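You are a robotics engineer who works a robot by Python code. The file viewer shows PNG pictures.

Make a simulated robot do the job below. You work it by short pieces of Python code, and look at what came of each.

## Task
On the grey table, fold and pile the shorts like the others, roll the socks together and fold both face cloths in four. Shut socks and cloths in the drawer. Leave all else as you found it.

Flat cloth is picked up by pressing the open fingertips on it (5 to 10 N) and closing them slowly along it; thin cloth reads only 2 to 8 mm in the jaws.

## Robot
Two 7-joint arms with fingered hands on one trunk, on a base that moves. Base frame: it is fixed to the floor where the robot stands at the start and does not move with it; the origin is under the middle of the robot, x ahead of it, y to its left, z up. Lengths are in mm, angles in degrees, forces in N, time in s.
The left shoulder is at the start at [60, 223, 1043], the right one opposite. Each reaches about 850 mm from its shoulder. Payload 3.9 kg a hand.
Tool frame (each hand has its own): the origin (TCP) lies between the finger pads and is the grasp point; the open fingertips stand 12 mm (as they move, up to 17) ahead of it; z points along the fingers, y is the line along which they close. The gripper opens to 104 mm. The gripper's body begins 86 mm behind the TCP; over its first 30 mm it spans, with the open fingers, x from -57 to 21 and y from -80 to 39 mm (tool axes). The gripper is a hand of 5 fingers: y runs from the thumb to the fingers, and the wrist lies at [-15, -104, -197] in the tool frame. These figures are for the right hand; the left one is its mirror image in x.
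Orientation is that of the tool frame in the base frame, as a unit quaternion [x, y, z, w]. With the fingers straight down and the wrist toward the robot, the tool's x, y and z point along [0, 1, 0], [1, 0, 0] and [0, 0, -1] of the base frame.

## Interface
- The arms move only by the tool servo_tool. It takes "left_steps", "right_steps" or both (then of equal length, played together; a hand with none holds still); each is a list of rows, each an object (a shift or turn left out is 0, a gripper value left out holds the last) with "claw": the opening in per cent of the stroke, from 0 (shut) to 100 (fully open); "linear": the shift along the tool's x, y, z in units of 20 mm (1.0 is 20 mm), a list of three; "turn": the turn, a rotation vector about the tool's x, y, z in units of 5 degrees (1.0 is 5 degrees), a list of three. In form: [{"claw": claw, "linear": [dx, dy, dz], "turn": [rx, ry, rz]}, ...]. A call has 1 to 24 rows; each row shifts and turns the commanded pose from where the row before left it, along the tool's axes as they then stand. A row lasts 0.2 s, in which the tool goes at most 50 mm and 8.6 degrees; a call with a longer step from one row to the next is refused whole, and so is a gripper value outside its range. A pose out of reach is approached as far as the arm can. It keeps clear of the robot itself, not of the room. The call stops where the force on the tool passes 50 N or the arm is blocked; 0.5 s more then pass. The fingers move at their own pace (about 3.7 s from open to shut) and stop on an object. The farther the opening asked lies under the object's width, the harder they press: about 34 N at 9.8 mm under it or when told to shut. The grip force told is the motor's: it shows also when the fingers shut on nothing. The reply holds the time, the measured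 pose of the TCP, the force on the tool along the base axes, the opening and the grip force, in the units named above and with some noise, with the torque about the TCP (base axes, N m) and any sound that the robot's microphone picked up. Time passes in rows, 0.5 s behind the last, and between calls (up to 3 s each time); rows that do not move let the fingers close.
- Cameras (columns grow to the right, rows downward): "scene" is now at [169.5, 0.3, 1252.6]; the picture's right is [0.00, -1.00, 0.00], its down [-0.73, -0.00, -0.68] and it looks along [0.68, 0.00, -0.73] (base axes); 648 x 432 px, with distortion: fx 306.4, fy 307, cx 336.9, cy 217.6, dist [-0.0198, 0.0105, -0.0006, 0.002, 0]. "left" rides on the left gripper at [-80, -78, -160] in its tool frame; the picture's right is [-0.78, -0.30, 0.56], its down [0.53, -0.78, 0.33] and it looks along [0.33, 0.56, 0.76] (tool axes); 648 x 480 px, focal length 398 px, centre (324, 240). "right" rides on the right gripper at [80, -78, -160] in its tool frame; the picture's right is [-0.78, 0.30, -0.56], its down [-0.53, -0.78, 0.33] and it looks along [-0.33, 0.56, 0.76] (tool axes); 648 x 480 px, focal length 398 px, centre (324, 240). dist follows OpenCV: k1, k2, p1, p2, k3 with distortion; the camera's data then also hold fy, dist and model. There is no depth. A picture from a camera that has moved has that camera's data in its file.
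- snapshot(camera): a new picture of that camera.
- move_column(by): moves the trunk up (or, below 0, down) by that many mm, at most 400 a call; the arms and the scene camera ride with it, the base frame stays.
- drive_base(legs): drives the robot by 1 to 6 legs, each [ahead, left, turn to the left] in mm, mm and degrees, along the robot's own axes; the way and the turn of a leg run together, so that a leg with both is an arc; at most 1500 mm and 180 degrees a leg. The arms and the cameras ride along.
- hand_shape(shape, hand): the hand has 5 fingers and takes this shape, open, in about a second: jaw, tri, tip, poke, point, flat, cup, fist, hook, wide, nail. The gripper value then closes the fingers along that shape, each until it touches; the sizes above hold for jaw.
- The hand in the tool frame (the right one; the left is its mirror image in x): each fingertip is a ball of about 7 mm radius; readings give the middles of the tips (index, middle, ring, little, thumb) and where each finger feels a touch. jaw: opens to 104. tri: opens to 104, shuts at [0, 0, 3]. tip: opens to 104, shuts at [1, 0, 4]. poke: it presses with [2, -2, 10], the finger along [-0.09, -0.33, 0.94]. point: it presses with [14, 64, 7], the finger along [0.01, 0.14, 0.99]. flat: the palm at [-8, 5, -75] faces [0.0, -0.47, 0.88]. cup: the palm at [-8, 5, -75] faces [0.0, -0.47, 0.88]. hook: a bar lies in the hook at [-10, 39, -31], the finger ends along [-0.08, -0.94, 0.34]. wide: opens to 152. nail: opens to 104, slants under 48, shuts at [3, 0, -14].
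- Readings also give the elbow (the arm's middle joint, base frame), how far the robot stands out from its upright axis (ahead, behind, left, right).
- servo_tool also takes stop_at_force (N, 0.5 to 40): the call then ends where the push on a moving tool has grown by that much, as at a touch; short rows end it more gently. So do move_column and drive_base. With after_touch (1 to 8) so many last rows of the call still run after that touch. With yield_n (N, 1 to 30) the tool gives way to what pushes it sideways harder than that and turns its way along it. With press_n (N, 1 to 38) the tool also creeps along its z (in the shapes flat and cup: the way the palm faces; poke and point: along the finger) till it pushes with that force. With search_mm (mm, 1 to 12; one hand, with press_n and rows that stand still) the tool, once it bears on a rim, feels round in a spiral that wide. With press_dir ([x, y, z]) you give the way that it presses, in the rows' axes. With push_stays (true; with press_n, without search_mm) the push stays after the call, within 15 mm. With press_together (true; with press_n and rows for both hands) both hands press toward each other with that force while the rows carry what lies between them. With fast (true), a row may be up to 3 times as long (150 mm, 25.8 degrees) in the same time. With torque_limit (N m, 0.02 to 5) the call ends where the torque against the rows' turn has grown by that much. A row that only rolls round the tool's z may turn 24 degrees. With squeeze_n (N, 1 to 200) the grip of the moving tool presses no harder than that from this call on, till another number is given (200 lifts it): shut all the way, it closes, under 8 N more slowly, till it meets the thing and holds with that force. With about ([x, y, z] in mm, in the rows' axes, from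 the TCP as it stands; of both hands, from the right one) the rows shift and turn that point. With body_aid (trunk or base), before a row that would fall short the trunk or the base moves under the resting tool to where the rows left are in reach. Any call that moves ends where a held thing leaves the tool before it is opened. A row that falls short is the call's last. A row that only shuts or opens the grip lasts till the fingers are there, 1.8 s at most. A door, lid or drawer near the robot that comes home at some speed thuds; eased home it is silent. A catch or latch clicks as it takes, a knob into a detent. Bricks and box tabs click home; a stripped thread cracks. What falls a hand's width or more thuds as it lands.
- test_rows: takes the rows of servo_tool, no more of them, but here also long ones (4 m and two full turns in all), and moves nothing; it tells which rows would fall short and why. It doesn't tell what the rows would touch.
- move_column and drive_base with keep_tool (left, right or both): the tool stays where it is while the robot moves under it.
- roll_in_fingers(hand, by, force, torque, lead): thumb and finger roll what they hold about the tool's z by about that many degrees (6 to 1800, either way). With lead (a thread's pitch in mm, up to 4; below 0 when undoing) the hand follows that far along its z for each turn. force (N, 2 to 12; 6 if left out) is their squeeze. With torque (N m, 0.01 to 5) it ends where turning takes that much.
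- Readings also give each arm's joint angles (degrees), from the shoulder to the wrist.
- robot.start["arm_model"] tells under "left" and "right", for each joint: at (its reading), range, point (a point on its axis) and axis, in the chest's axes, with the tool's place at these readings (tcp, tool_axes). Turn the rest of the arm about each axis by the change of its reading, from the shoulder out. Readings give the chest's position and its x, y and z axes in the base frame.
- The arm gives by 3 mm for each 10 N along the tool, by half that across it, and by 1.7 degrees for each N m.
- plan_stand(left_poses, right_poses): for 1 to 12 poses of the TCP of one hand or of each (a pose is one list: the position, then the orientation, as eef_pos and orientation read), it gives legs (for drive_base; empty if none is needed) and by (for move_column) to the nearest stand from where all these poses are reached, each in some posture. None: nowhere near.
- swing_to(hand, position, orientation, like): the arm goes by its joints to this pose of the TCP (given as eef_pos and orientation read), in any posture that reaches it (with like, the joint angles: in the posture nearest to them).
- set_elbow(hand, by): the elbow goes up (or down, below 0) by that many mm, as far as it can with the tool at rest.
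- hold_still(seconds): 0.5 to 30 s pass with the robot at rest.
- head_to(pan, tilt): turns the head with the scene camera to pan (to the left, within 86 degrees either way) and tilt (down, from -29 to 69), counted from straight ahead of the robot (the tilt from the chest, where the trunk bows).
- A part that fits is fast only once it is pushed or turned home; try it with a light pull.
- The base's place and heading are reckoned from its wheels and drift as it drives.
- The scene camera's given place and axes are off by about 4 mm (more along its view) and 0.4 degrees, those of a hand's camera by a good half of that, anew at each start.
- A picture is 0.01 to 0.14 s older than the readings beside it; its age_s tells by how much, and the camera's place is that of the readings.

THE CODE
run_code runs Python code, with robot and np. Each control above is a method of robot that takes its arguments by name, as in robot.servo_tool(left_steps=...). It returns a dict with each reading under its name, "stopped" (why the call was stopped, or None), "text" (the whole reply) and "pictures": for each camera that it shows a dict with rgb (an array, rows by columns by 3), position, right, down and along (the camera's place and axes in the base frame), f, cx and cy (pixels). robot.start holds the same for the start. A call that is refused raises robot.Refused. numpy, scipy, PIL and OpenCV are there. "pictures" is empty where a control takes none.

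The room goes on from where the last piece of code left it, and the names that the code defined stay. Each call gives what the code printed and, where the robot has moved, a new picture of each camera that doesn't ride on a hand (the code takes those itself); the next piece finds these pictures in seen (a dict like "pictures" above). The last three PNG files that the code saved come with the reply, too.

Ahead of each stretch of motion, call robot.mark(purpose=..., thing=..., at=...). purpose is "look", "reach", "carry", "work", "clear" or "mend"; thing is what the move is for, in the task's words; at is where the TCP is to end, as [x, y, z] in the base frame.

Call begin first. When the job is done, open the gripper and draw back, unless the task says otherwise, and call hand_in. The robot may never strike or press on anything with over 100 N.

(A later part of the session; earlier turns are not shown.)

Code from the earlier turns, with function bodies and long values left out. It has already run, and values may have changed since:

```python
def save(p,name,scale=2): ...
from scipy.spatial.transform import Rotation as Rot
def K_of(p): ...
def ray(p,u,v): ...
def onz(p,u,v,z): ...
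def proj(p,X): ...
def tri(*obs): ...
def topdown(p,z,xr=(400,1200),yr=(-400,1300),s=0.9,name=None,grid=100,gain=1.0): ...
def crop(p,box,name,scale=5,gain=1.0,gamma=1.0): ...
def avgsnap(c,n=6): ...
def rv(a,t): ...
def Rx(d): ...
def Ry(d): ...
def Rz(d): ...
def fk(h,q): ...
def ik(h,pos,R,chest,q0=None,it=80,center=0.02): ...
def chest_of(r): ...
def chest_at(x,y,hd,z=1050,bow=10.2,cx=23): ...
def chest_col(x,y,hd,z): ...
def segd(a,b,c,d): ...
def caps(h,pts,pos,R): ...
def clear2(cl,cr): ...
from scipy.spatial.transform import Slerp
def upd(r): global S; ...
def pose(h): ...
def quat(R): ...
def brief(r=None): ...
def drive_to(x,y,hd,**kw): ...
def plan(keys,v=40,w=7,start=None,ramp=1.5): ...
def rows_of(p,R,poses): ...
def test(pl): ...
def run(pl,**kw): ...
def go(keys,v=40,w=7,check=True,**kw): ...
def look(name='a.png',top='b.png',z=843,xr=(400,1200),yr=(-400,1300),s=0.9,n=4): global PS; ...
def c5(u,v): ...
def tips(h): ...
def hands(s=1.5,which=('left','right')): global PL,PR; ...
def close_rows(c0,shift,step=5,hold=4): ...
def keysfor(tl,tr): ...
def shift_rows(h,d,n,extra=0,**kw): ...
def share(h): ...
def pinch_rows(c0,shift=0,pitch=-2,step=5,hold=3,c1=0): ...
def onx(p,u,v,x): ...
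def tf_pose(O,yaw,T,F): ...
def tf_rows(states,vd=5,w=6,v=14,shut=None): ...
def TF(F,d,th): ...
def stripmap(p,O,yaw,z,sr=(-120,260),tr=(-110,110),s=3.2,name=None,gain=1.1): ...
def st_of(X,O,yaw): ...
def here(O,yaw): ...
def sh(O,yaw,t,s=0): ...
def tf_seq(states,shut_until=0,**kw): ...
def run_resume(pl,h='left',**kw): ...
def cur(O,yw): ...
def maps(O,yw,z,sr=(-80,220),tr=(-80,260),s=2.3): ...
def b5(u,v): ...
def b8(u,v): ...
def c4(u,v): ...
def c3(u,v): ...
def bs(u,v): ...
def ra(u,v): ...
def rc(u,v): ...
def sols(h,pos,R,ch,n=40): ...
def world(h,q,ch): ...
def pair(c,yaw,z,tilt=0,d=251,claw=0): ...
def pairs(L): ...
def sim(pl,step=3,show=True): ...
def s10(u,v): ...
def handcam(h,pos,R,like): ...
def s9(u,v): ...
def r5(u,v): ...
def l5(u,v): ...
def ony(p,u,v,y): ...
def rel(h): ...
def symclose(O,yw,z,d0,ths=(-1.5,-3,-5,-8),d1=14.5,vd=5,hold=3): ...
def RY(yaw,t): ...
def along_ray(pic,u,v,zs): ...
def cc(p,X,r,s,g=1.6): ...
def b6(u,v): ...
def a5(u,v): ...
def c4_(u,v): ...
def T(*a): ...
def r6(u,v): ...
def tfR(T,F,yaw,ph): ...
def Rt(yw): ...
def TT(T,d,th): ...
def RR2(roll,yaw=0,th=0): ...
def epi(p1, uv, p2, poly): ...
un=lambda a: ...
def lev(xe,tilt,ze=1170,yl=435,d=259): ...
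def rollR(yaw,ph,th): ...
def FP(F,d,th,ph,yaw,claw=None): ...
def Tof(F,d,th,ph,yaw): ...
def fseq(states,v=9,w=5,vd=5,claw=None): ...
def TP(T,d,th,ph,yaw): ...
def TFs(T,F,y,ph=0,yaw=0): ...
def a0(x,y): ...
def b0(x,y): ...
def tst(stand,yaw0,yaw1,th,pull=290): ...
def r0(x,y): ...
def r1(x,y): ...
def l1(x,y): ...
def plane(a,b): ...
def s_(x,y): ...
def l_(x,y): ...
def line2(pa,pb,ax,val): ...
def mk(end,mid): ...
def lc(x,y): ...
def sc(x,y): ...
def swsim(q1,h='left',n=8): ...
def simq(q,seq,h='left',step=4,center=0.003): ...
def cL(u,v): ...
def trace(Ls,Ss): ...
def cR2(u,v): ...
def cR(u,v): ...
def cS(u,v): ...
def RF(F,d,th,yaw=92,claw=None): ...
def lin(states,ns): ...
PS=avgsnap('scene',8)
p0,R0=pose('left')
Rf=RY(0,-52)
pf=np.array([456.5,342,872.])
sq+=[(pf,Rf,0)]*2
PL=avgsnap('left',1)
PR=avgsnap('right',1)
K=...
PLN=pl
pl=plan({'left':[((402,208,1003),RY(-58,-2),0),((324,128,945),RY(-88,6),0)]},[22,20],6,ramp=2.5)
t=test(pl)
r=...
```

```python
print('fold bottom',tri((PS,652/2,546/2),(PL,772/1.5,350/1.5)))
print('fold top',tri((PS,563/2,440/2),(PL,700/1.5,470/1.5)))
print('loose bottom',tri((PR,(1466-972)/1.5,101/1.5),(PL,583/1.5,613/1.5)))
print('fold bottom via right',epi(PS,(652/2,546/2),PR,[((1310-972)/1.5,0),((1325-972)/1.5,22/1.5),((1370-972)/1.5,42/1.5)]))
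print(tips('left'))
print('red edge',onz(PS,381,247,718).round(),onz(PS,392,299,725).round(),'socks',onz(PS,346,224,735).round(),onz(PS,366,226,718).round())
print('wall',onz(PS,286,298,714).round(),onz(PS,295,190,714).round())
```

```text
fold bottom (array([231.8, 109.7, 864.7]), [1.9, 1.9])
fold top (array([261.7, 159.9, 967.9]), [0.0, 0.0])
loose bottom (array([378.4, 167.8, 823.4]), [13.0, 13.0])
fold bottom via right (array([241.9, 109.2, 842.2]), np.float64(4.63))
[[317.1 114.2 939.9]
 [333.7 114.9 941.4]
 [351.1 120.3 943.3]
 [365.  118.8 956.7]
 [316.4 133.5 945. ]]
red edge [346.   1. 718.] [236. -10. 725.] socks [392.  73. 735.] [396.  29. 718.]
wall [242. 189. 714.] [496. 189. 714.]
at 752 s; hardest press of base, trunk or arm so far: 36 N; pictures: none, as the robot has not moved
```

```python
K={'left':[((322,124,872),RY(-96,24),0),((320,120,818),RY(-99,35),0),((319,92,790),RY(-100,39),0),((318,75,763),RY(-100,42),0),((318,69,743),RY(-100,43),0)]}
pl=plan(K,[16,13,11,10,9],5,ramp=2.5);t=test(pl);print(len(pl['left']),t);sim(pl,3)
PLN=pl
k=[i for i,p in enumerate(pl['left']) if p[0][2]<812][0];print(k)
if not isinstance(t,dict):
    robot.mark(purpose='carry',thing='yellow face cloth',at=[318,69,743])
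    r=run({'left':PLN['left'][:k+1]});brief(r)
    look('a.png',None,n=1);hands(1.5)
```

```text
21 every row is in reach
0 l e0 q[90, 36, -71, 116, 96, -76, -8] elb[264, 492, 1068] wr[336, 209, 1150] gap 279
3 l e0 q[91, 31, -78, 113, 92, -79, -10] elb[280, 464, 1069] wr[339, 171, 1121] gap 259
6 l e0 q[91, 24, -87, 110, 88, -82, -11] elb[296, 428, 1069] wr[337, 127, 1082] gap 233
9 l e0 q[91, 18, -93, 106, 84, -84, -10] elb[305, 396, 1064] wr[331, 95, 1044] gap 219
12 l e0 q[90, 11, -97, 101, 82, -84, -9] elb[312, 360, 1058] wr[328, 60, 1018] gap 198
15 l e0 q[89, 6, -100, 96, 81, -84, -8] elb[313, 328, 1048] wr[325, 30, 993] gap 175
18 l e0 q[87, 2, -102, 91, 79, -83, -8] elb[311, 307, 1034] wr[323, 12, 966] gap 157
20 l e0 q[86, 2, -103, 90, 78, -83, -9] elb[310, 304, 1029] wr[323, 9, 959] gap 153
10
t 754.7 stopped: None base [-53.3, 92.3, -0.2] chest [-50.2, 92.7, 1096.9]
  left [319.7, 117.9, 811.2] F [-0.2, -1.0, -0.3] open 7.9 grip 20.3 q [88, 16, -92, 106, 81, -87, -10] elb [307.0, 388.0, 1046.0]
  right [339.7, -240.4, 914.2] F [0.0, -0.3, 0.1] open 42.5 grip 0.1 q [47, 82, -35, 104, 127, -74, -65] elb [36.0, -451.0, 1058.0]
   left joints allow a turn about the tool's z of : [120.0, -140.0]
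   hardest press of base, trunk or arm so far : 36 N
   stops so far : 1
at 755 s; hardest press of base, trunk or arm so far: 36 N; pictures: scene, a.png, c.png
```

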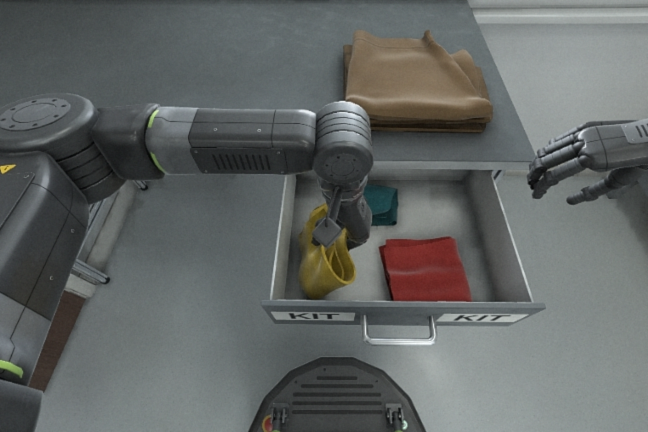

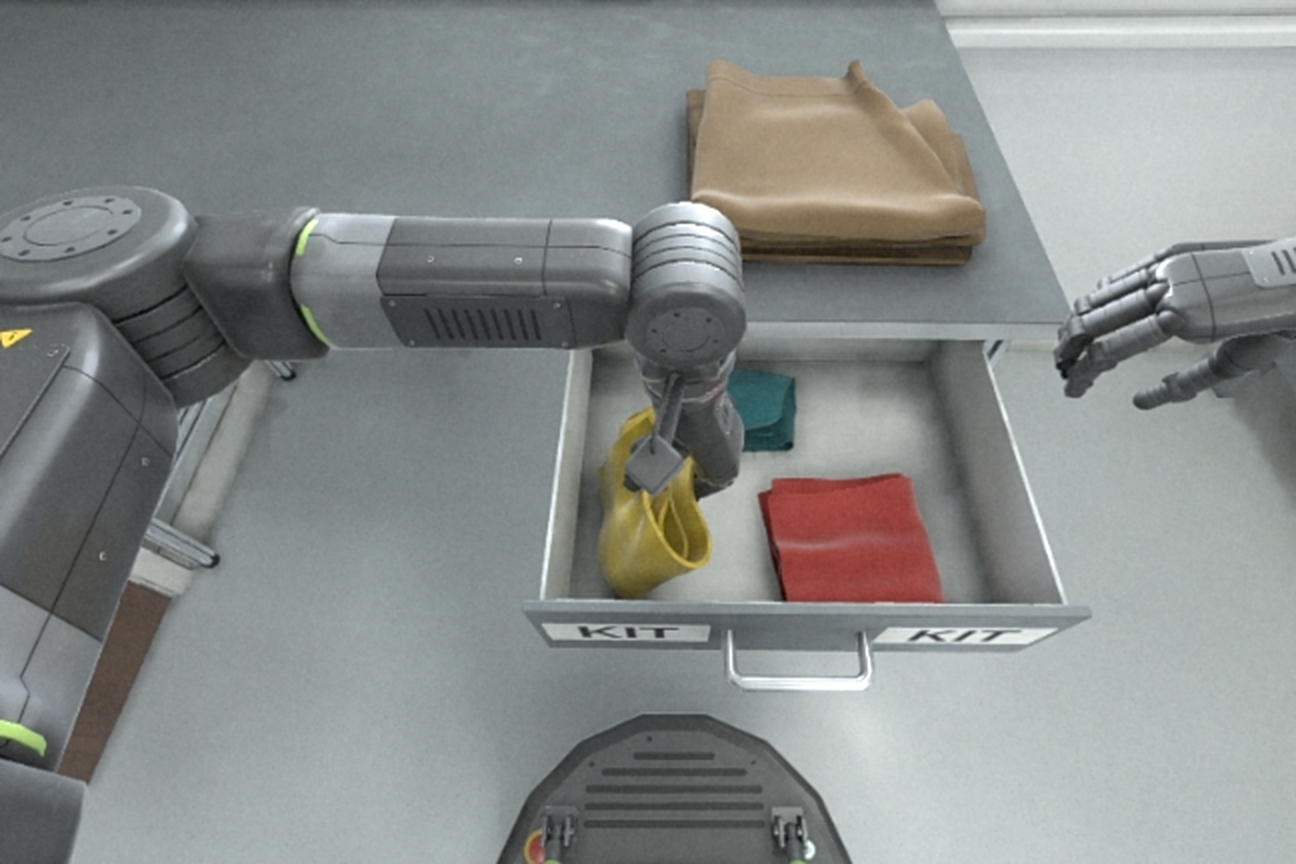

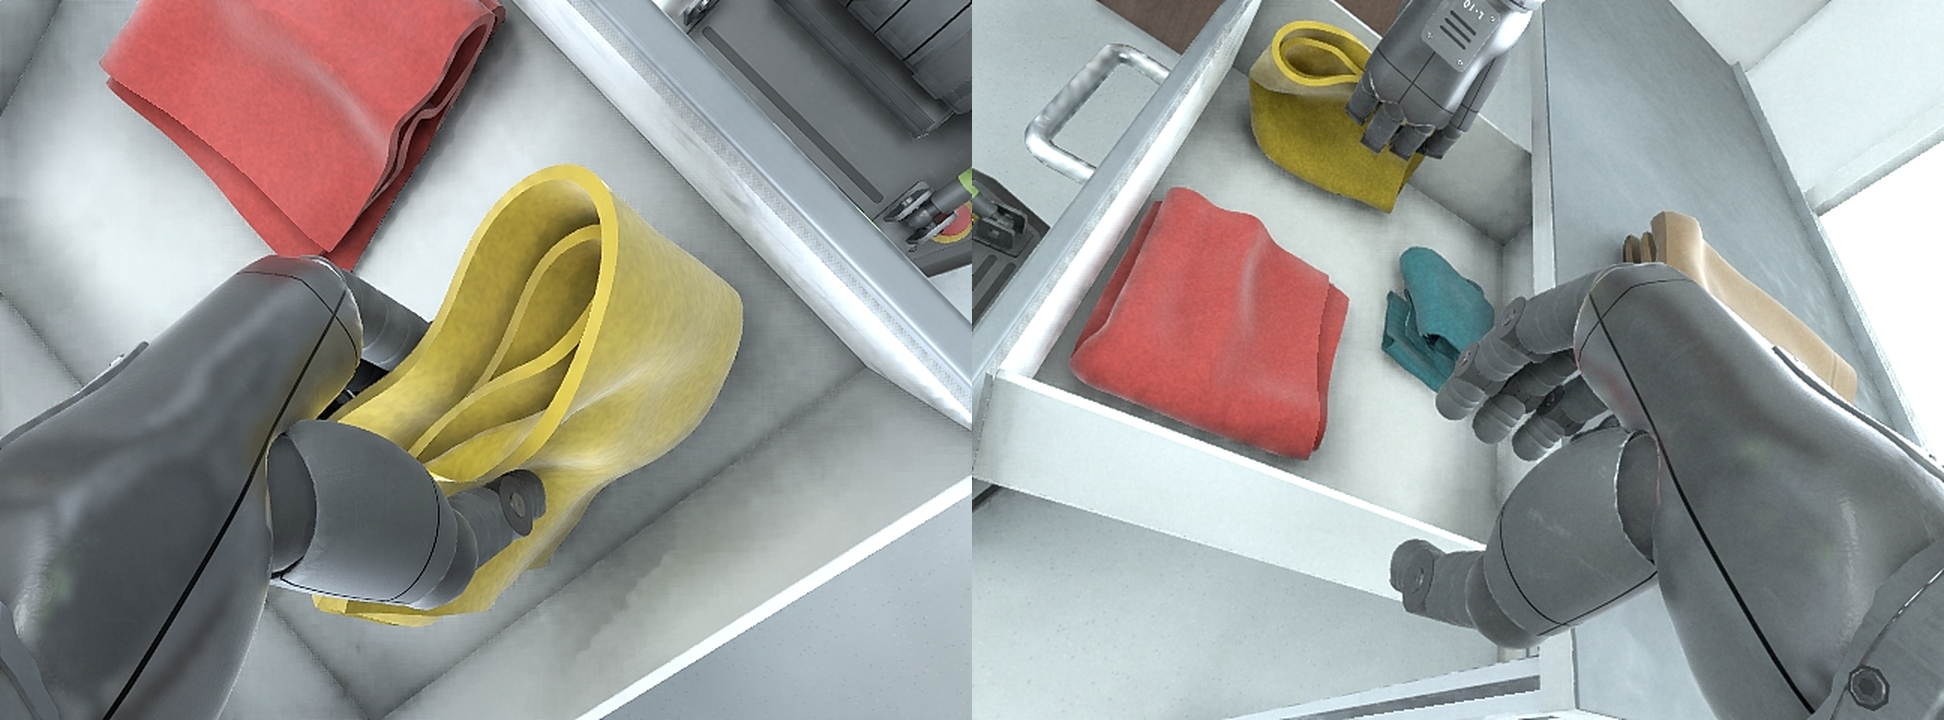

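```python
for a in [(1252,115),(1262,148),(1290,172),(1330,188),(1392,213)]: print(a,onz(PR,(a[0]-972)/1.5,a[1]/1.5,716).round(),onz(PR,(a[0]-972)/1.5,a[1]/1.5,730).round())
for a in [(742,320),(720,385),(680,440),(610,482),(545,565),(490,610)]: print(a,onz(PL,a[0]/1.5,a[1]/1.5,718).round(),onz(PL,a[0]/1.5,a[1]/1.5,740).round())
for a in [(630,597),(603,570),(598,540),(600,470)]: print(a,onz(PS,a[0]/2,a[1]/2,718).round(),onz(PS,a[0]/2,a[1]/2,745).round())
print('red corner R',onz(PR,(1348-972)/1.5,298/1.5,718).round(),'L',onz(PL,352/1.5,272/1.5,718).round())
crop(PR,(170,0,350,170),'a.png',6,1.3,0.8)
crop(PS,(280,195,390,305),'b.png',9,1.8,0.8)
```

```text
(1252, 115) [247. 139. 716.] [247. 120. 730.]
(1262, 148) [265. 107. 716.] [264.  89. 730.]
(1290, 172) [292.  99. 716.] [290.  81. 730.]
(1330, 188) [329. 108. 716.] [325.  90. 730.]
(1392, 213) [391. 124. 716.] [385. 106. 730.]
(742, 320) [233. 149. 718.] [233. 145. 740.]
(720, 385) [258. 164. 718.] [256. 159. 740.]
(680, 440) [288. 172. 718.] [283. 166. 740.]
(610, 482) [325. 167. 718.] [318. 161. 740.]
(545, 565) [380. 179. 718.] [368. 172. 740.]
(490, 610) [421. 180. 718.] [406. 173. 740.]
(630, 597) [239. 133. 718.] [231. 131. 745.]
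(603, 570) [265. 160. 718.] [256. 157. 745.]
(598, 540) [296. 167. 718.] [285. 163. 745.]
(600, 470) [374. 169. 718.] [360. 166. 745.]
red corner R [367.  -4. 718.] L [348.   8. 718.]
at 755 s; hardest press of base, trunk or arm so far: 36 N; pictures: a.png, b.png
```

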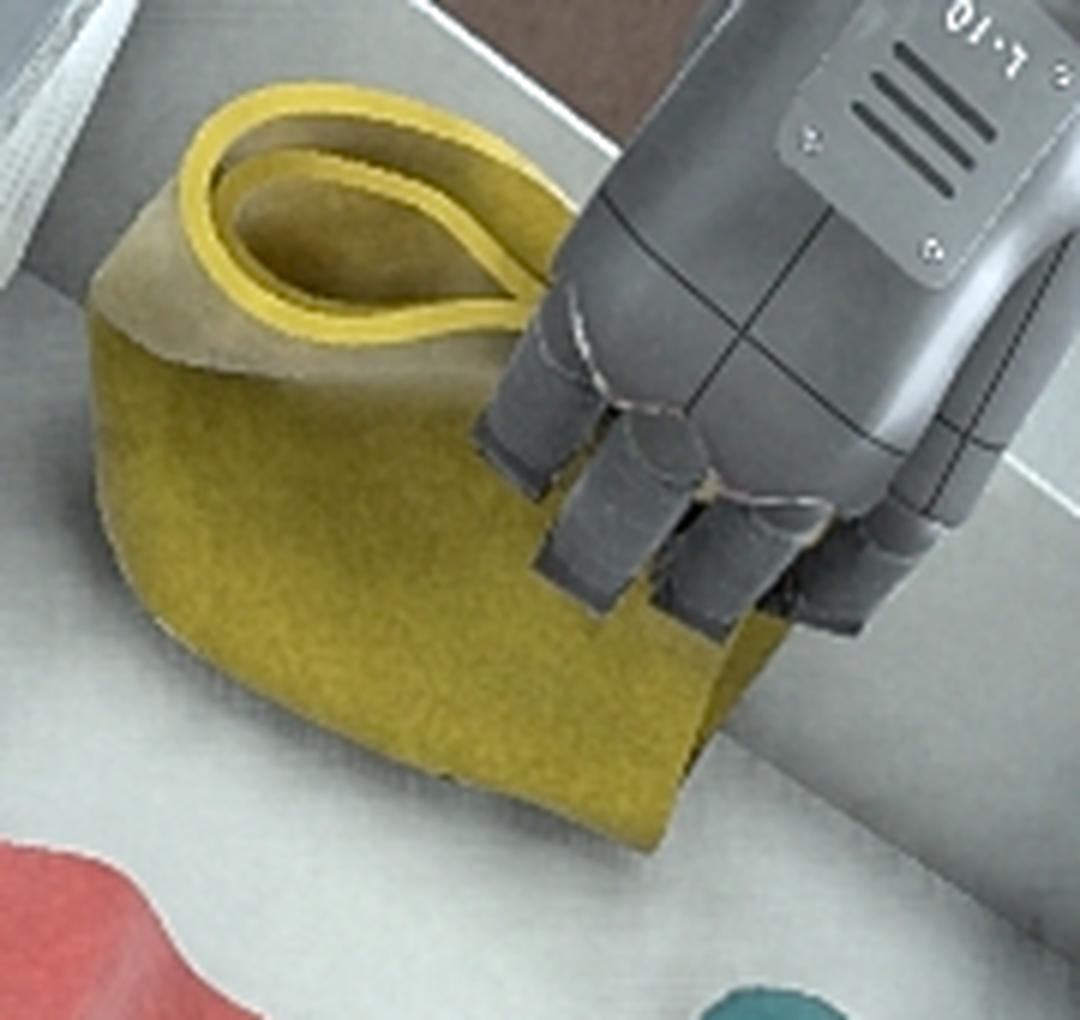

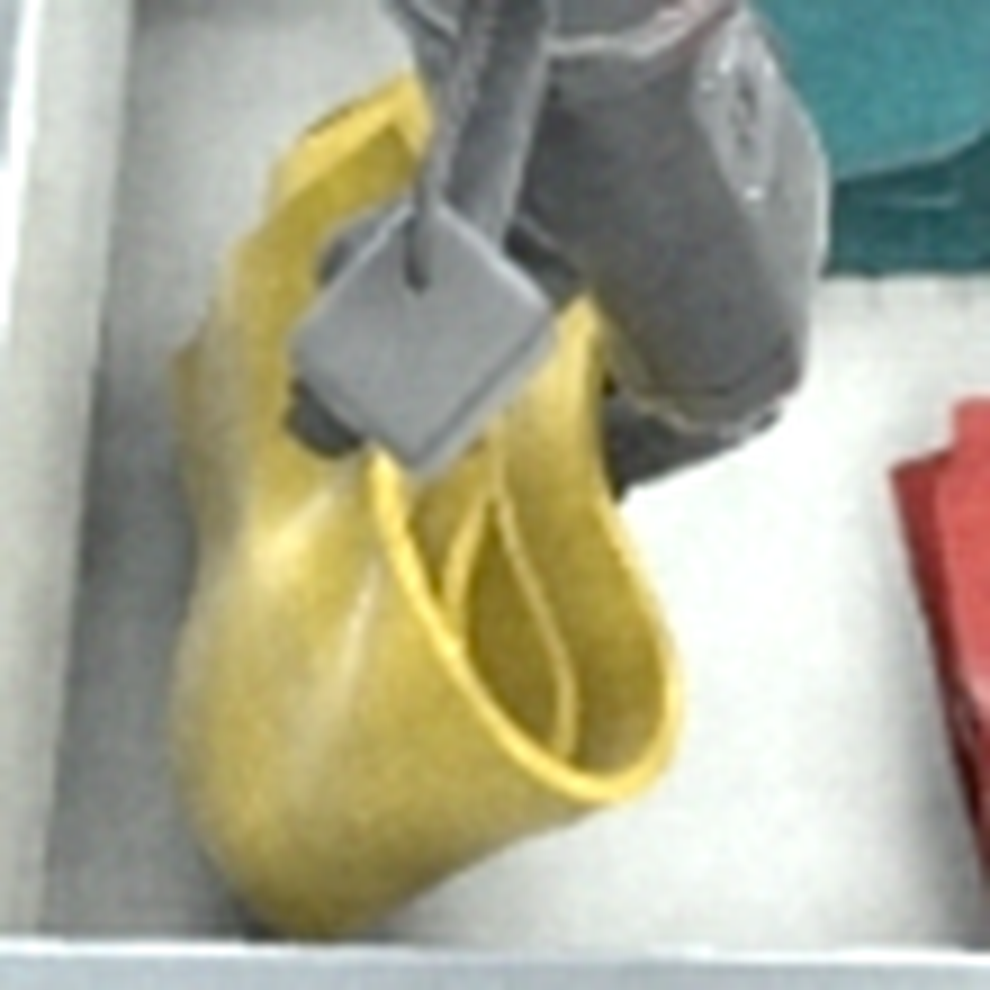

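```python
K={'left':[((320,128,836),RY(-98,30),0),((320,160,843),RY(-97,24),0),((320,163,826),RY(-97,24),0),((319,128,815),RY(-98,30),0),((319,102,804),RY(-98,34),0)]}
pl=plan(K,[11,11,8,10,10],4,ramp=2);t=test(pl);print(len(pl['left']),t)
if not isinstance(t,dict):
    r=run(pl);brief(r)
    PS=avgsnap('scene',2);hands(1.5);crop(PR,(170,0,350,170),'a.png',6,1.3,0.8);crop(PS,(270,195,400,305),'b.png',8,1.8,0.8)
```

```text
17 every row is in reach
t 759.2 stopped: None base [-53.3, 92.3, -0.2] chest [-50.4, 92.8, 1097.6]
  left [319.6, 102.2, 803.4] F [-0.2, -0.9, -0.9] open 5.4 grip 19.4 q [86, 15, -91, 104, 80, -86, -9] elb [306.0, 381.0, 1037.0]
  right [339.7, -240.2, 914.3] F [0.1, -0.2, -0.3] open 42.5 grip 0.1 q [47, 82, -35, 104, 127, -74, -65] elb [36.0, -451.0, 1059.0]
   left joints allow a turn about the tool's z of : [110.0, -140.0]
   hardest press of base, trunk or arm so far : 36 N
   stops so far : 1
at 759 s; hardest press of base, trunk or arm so far: 36 N; pictures: scene, c.png, a.png, b.png
```

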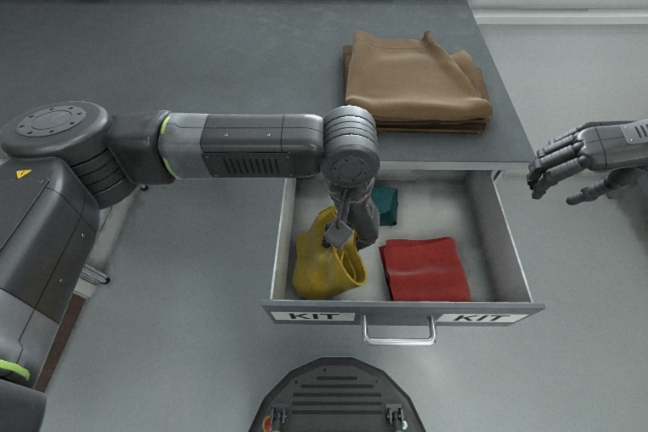

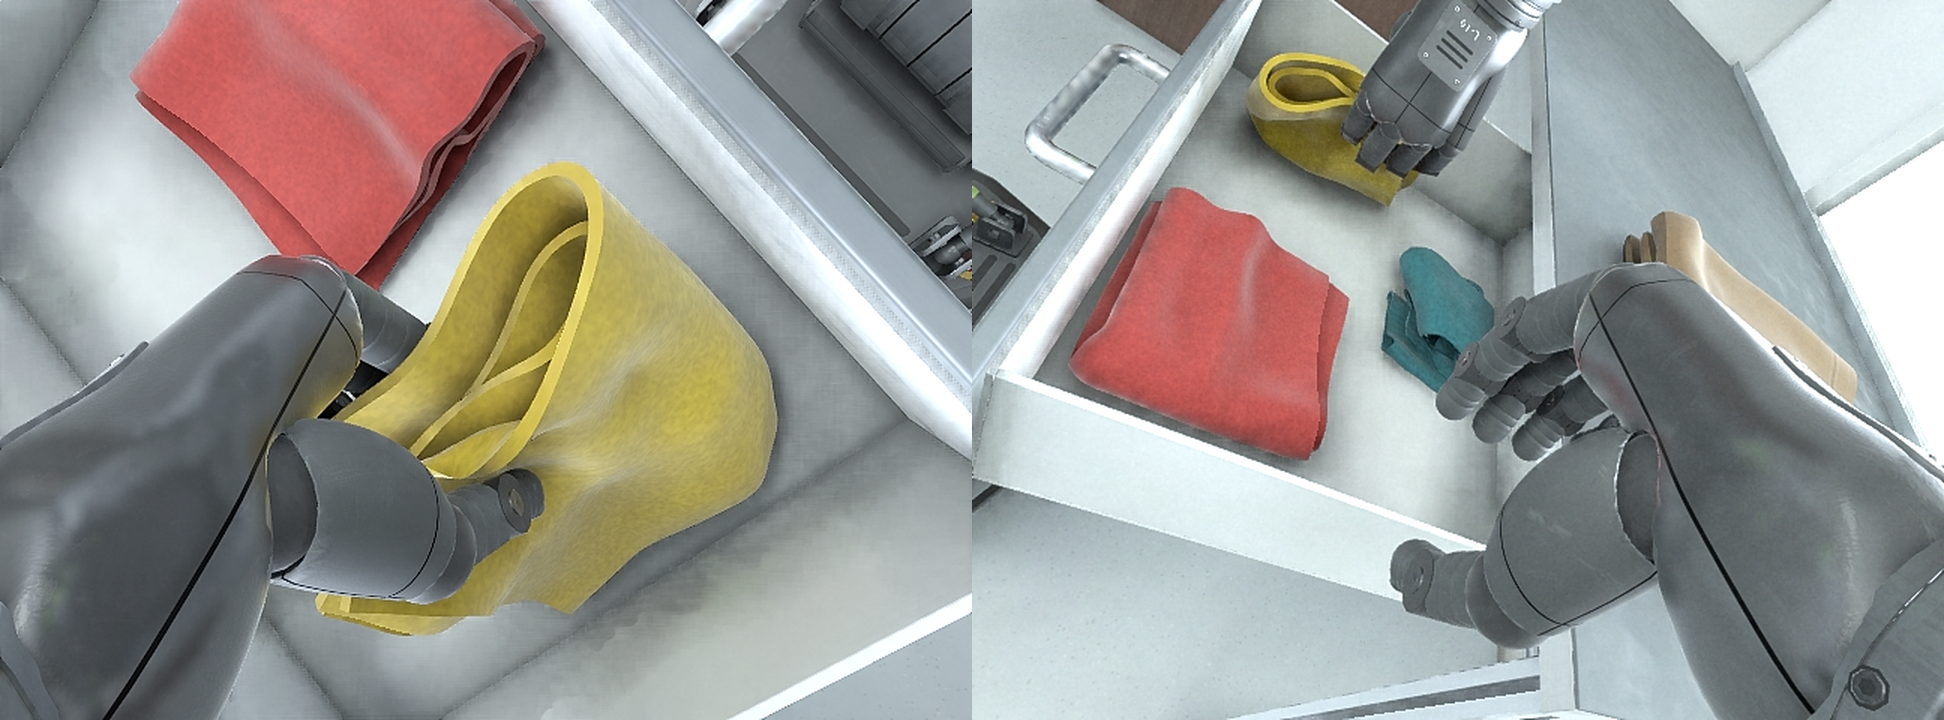

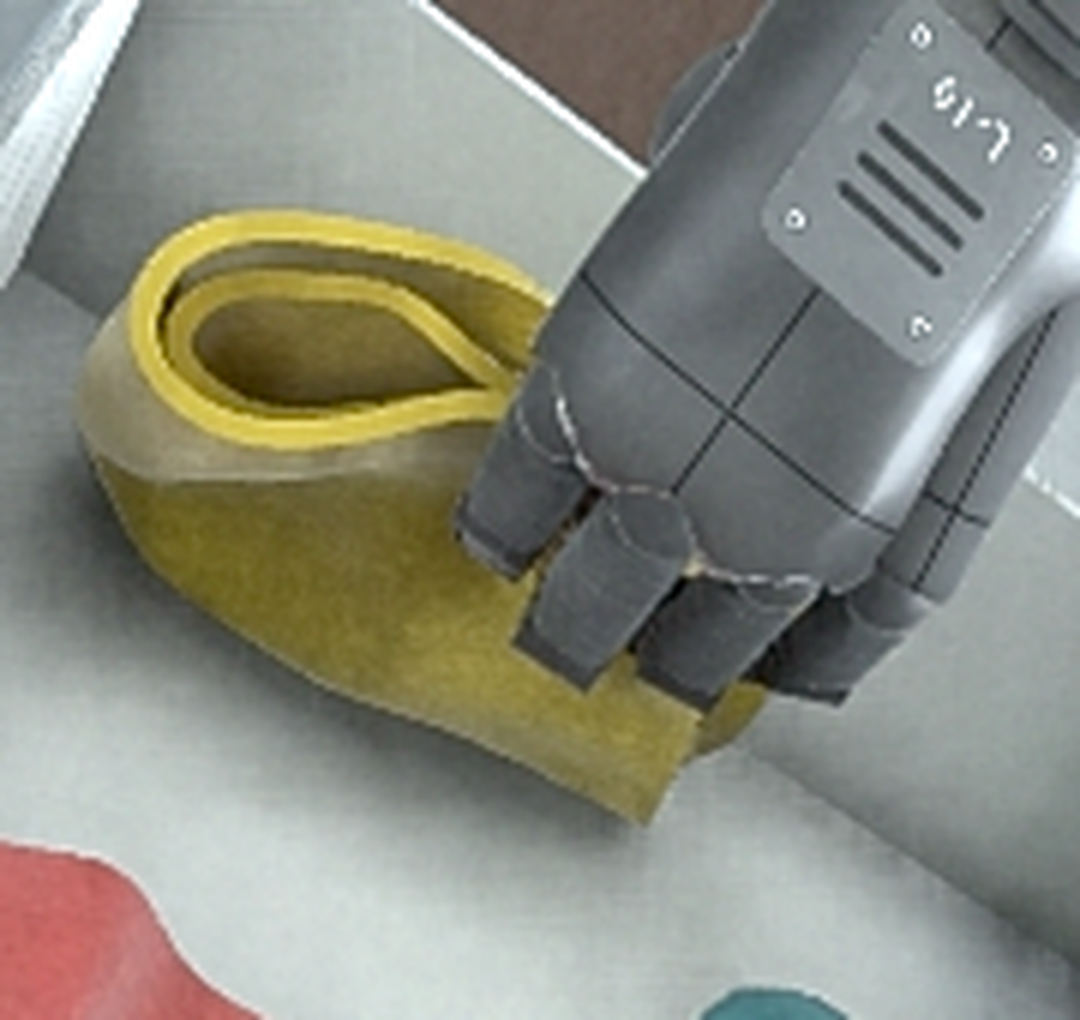

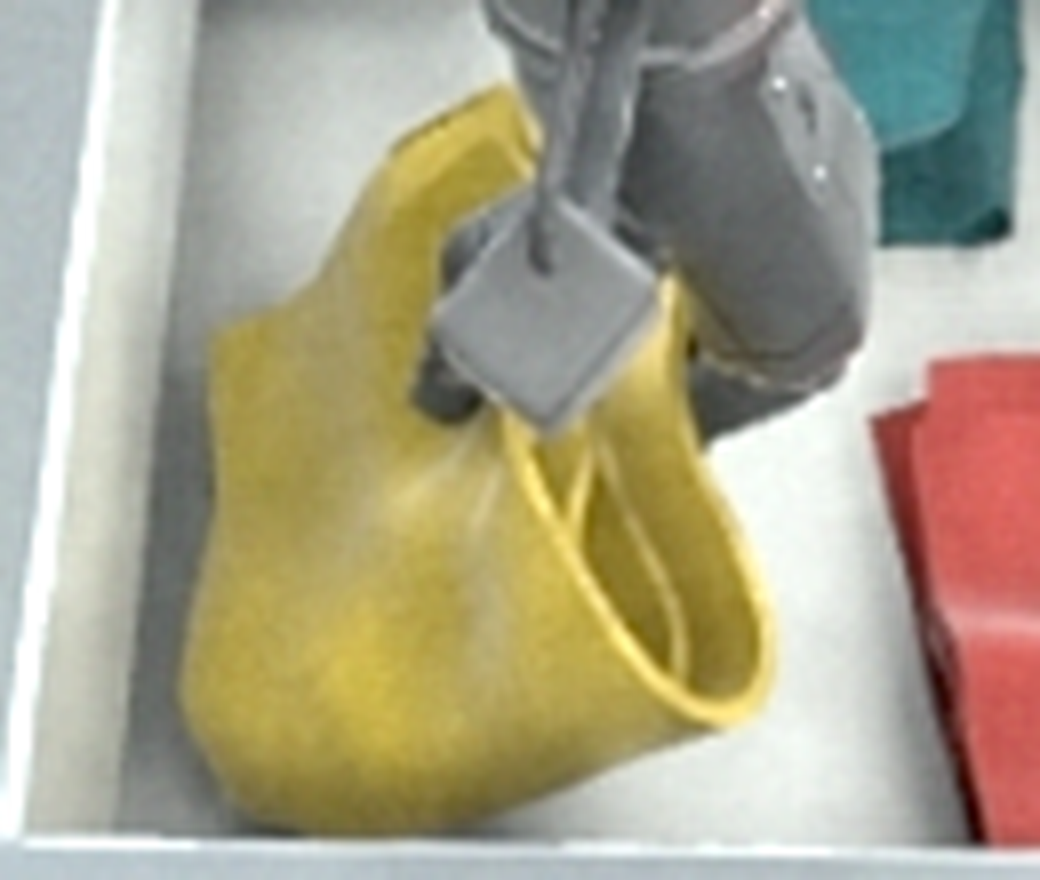

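```python
K={'left':[((319,76,801),RY(-98,37),0),((318,54,788),RY(-98,40),0),((318,43,769),RY(-98,42),0)]}
pl=plan(K,10,4,ramp=2);t=test(pl);print(len(pl['left']),t)
if not isinstance(t,dict):
    r=run(pl);brief(r)
    PS=avgsnap('scene',2);hands(1.5);crop(PR,(170,20,350,190),'a.png',6,1.3,0.8);crop(PS,(270,195,400,305),'b.png',8,1.8,0.8)
```

```text
10 every row is in reach
t 761.7 stopped: None base [-53.3, 92.3, -0.2] chest [-50.5, 92.1, 1097.8]
  left [318.4, 42.9, 769.4] F [-0.1, -1.1, -0.5] open 5.0 grip 19.7 q [85, -1, -97, 88, 78, -88, -7] elb [309.0, 290.0, 1027.0]
  right [339.7, -240.4, 914.2] F [-0.3, 0.0, -0.3] open 42.5 grip 0.0 q [47, 81, -35, 104, 127, -74, -65] elb [36.0, -451.0, 1059.0]
   left joints allow a turn about the tool's z of : [70.0, -100.0]
   hardest press of base, trunk or arm so far : 36 N
   stops so far : 1
at 762 s; hardest press of base, trunk or arm so far: 36 N; pictures: scene, c.png, a.png, b.png
```

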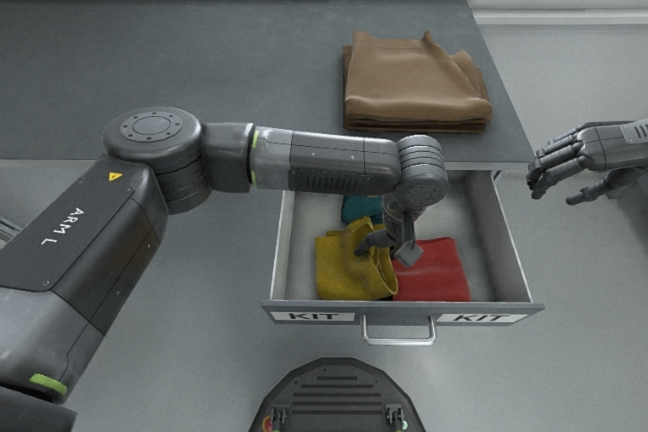

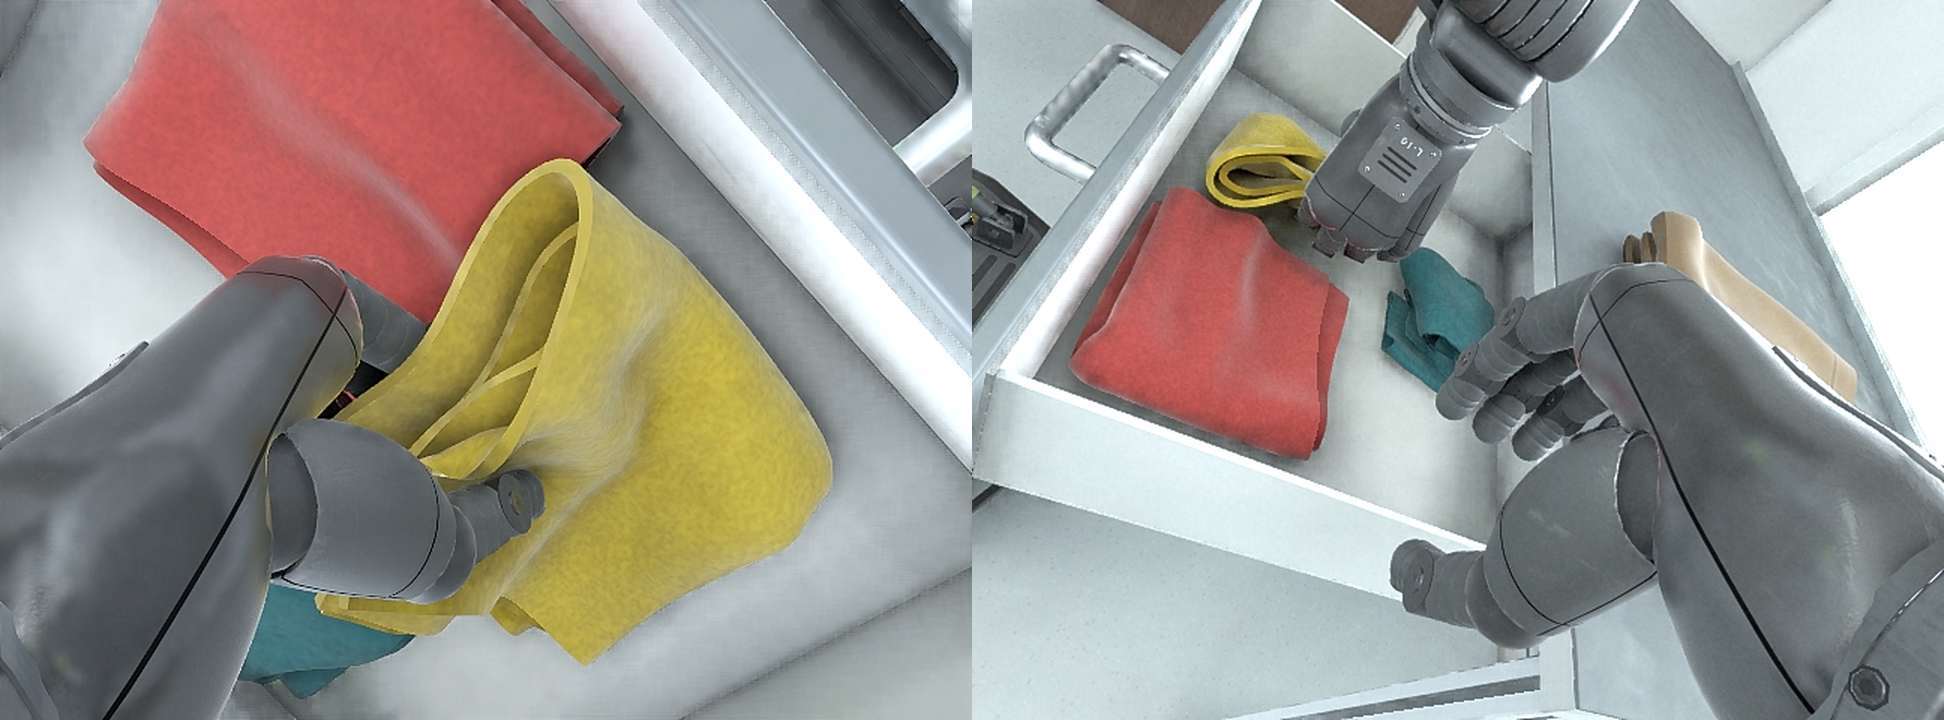

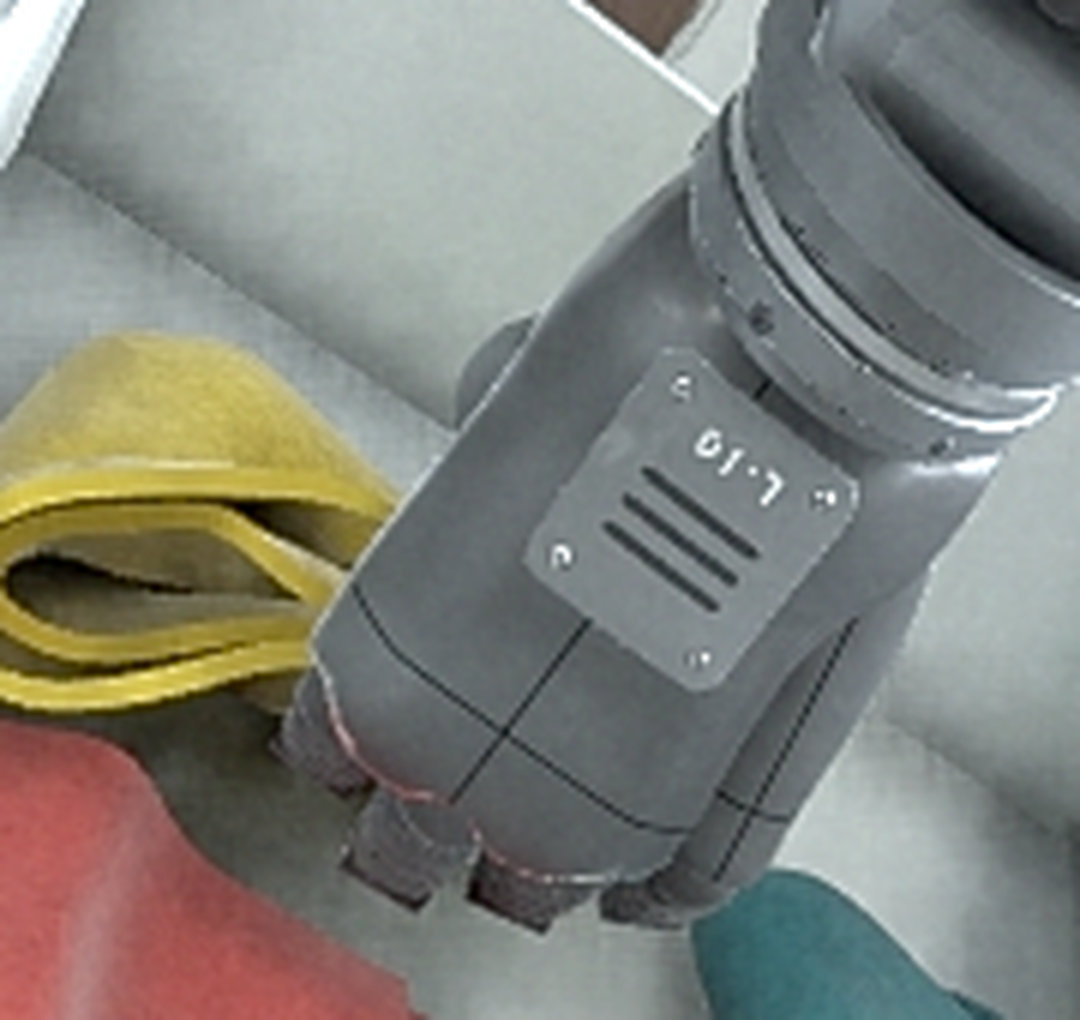

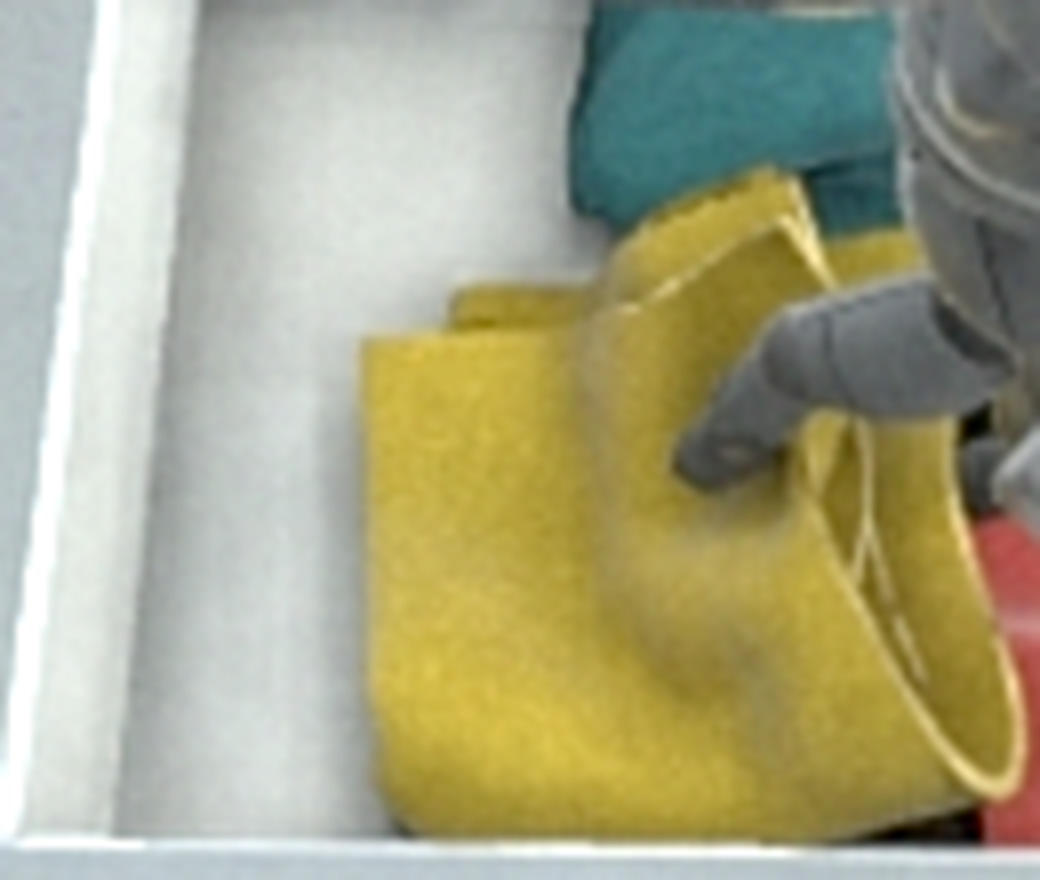

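```python
K={'left':[((318,50,752),RY(-97,43),0),((318,62,744),RY(-96,44),0),((318,78,743),RY(-95,44),0)]}
pl=plan(K,7,4,ramp=2);t=test(pl);print(len(pl['left']),t)
if not isinstance(t,dict):
    r=run(pl);brief(r);print(tips('left'))
    PS=avgsnap('scene',2);hands(1.5);crop(PS,(270,195,400,305),'b.png',8,1.8,0.8)
```

```text
10 every row is in reach
t 764.1 stopped: None base [-53.3, 92.3, -0.2] chest [-50.5, 92.2, 1097.8]
  left [316.9, 77.4, 743.0] F [0.0, -1.4, -0.4] open 5.0 grip 20.0 q [83, 3, -99, 91, 76, -88, -5] elb [307.0, 314.0, 1013.0]
  right [339.7, -240.5, 914.1] F [-0.1, 0.3, -0.3] open 42.5 grip 0.0 q [47, 81, -35, 104, 127, -74, -65] elb [36.0, -451.0, 1059.0]
   left joints allow a turn about the tool's z of : [80.0, -100.0]
   hardest press of base, trunk or arm so far : 36 N
   stops so far : 1
[[311.2  70.6 730.6]
 [326.8  70.9 732.6]
 [344.8  70.3 738.4]
 [358.5  59.8 745.1]
 [312.8  83.5 746.8]]
at 764 s; hardest press of base, trunk or arm so far: 36 N; pictures: scene, c.png, b.png
```

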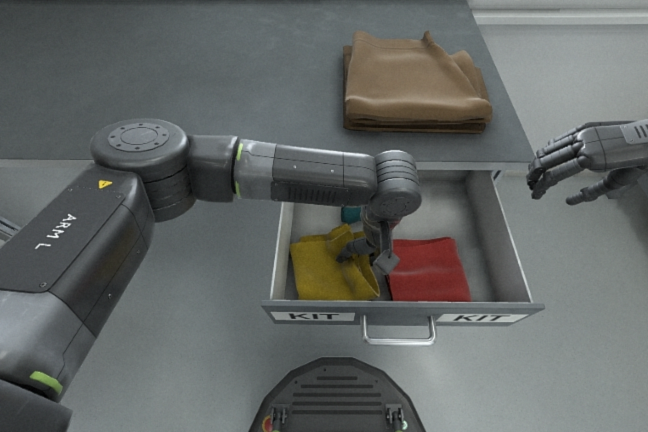

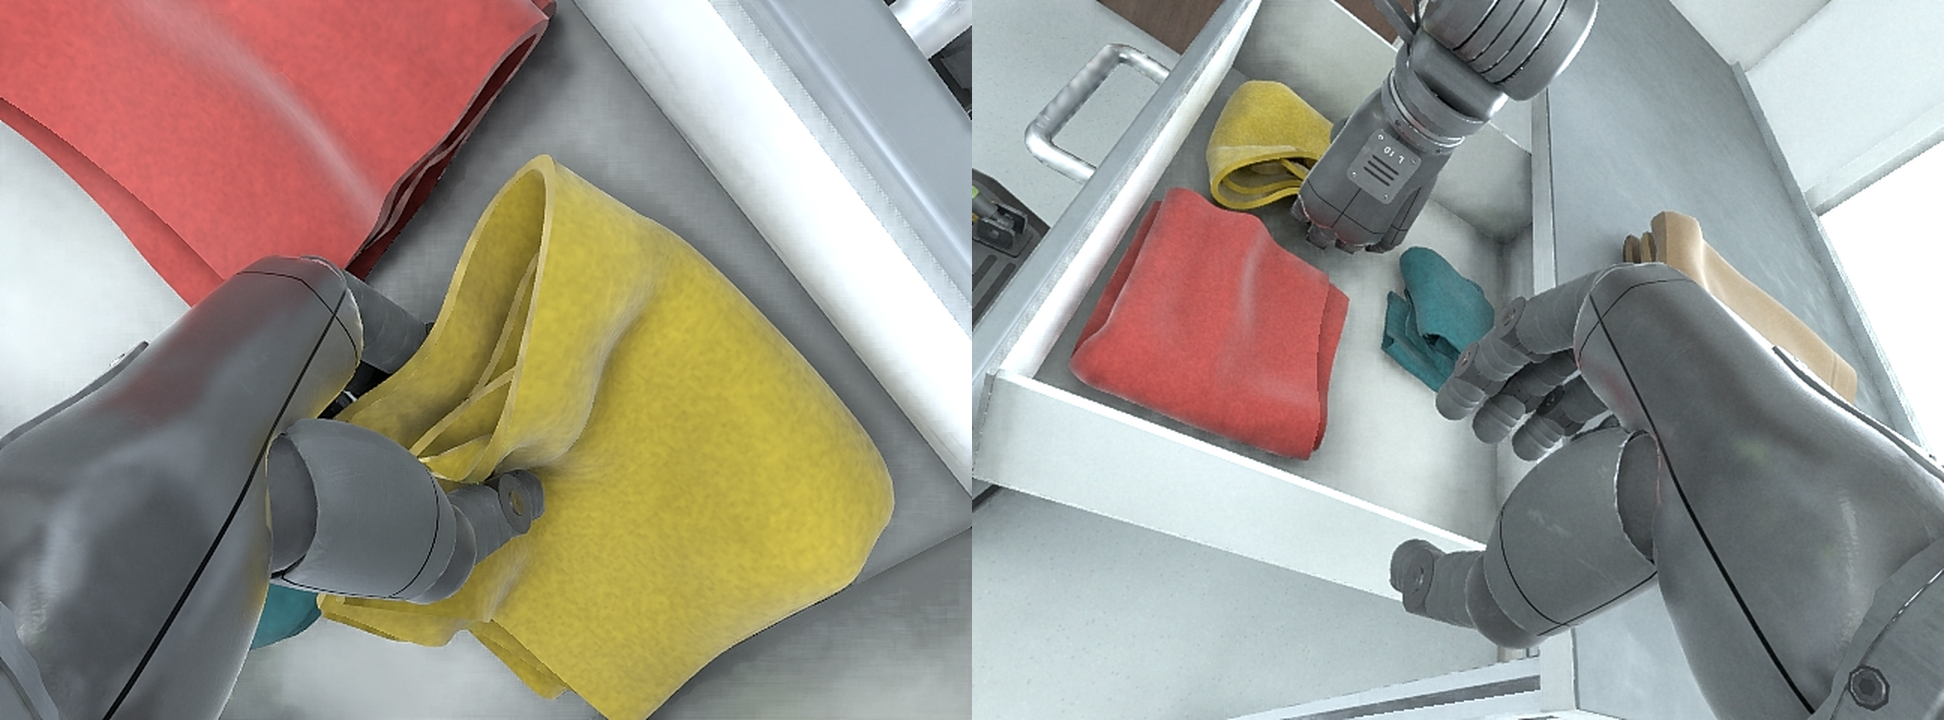

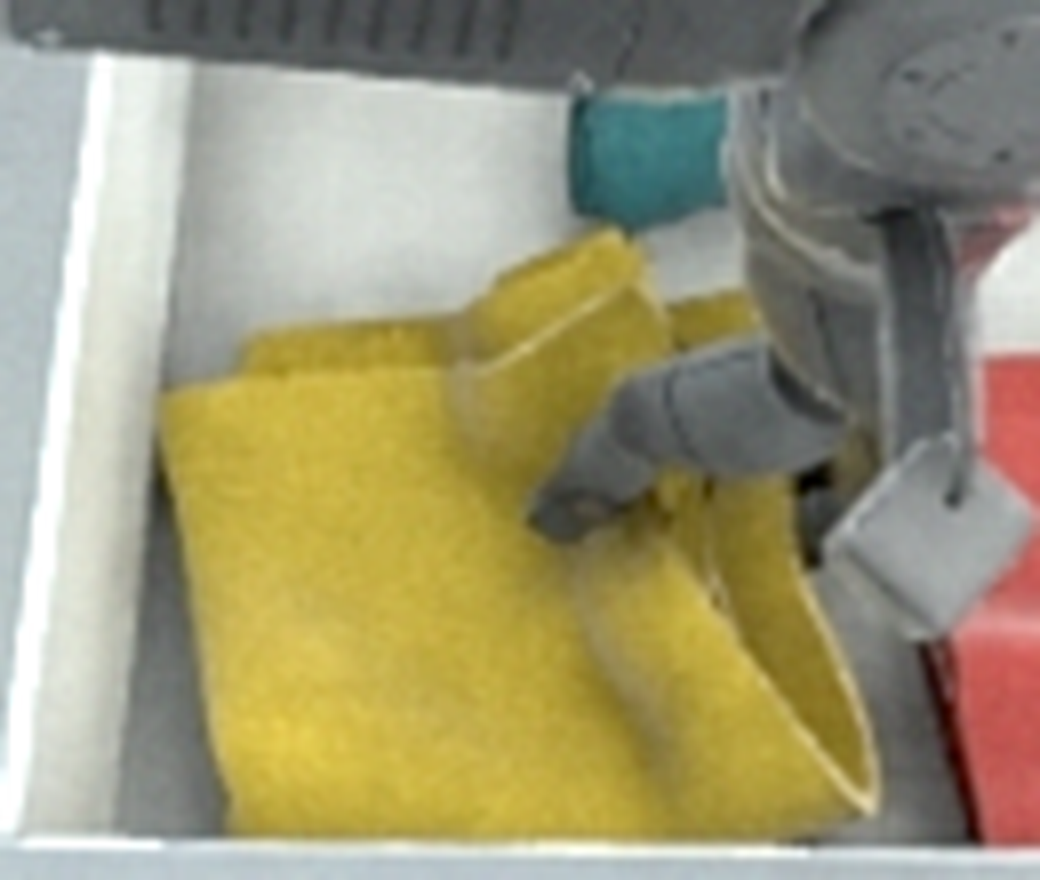

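```python
yw=-95;e=np.array([np.cos(np.radians(yw)),np.sin(np.radians(yw)),0])
O=np.array([317.3,77.4,0])
def LF(T,F):
    sT=(T[0]-O[1])/e[1];sF=(F[0]-O[1])/e[1]
    d=np.hypot(sF-sT,F[1]-T[1]);th=np.degrees(np.arctan2(T[1]-F[1],sF-sT))
    return (O+e*sF+[0,0,F[1]],d,th,0,yw)
st=[LF((87,747),(72.5,733)),LF((87,745),(58,728)),LF((88,740),(40,727)),LF((88,737),(21,729)),LF((87,740),(11,742))]
for s in st: print(s[0].round(),np.round(s[1:3]))
sq=fseq(st,v=8,w=4.5,vd=5)
up=plan({'left':[((315,50,790),RY(-94,0),60),((322,80,860),RY(-88,0),55)]},[14,24],6,start={'left':sq[-1][:2]},ramp=1.2)['left']
pl={'left':sq+up};t=test(pl);print(len(sq),len(up),t);sim(pl,3)
print([round(s[2]) for s in pl['left']], sq[0][0].round())
```

```text
[317.  72. 733.] [20. 44.]
[316.  58. 728.] [34. 30.]
[314.  40. 727.] [50. 15.]
[312.  21. 729.] [68.  7.]
[311.  11. 742.] [76. -2.]
14 8 every row is in reach
0 l e0 q[82, 5, -98, 92, 75, -85, -5] elb[306, 324, 1012] wr[328, 26, 960] gap 169
3 l e0 q[80, 12, -95, 97, 74, -77, -7] elb[300, 359, 1002] wr[331, 60, 963] gap 192
6 l e0 q[76, 18, -92, 102, 73, -68, -11] elb[287, 397, 986] wr[334, 98, 958] gap 200
9 l e0 q[73, 22, -88, 103, 74, -63, -15] elb[274, 418, 970] wr[336, 122, 951] gap 205
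12 l e0 q[69, 26, -85, 105, 75, -57, -20] elb[259, 438, 955] wr[338, 145, 943] gap 209
15 l e0 q[68, 27, -82, 107, 77, -56, -20] elb[256, 447, 956] wr[338, 155, 959] gap 206
18 l e0 q[73, 28, -78, 111, 79, -61, -14] elb[263, 452, 979] wr[335, 159, 1009] gap 206
21 l e0 q[77, 33, -74, 116, 83, -64, -9] elb[261, 474, 1004] wr[333, 185, 1057] gap 231
[9, 12, 15, 18, 22, 26, 30, 34, 38, 43, 47, 51, 55, 59, 60, 60, 60, 60, 55, 55, 55, 55] [317.  76. 742.]
at 764 s; hardest press of base, trunk or arm so far: 36 N; pictures: scene
```

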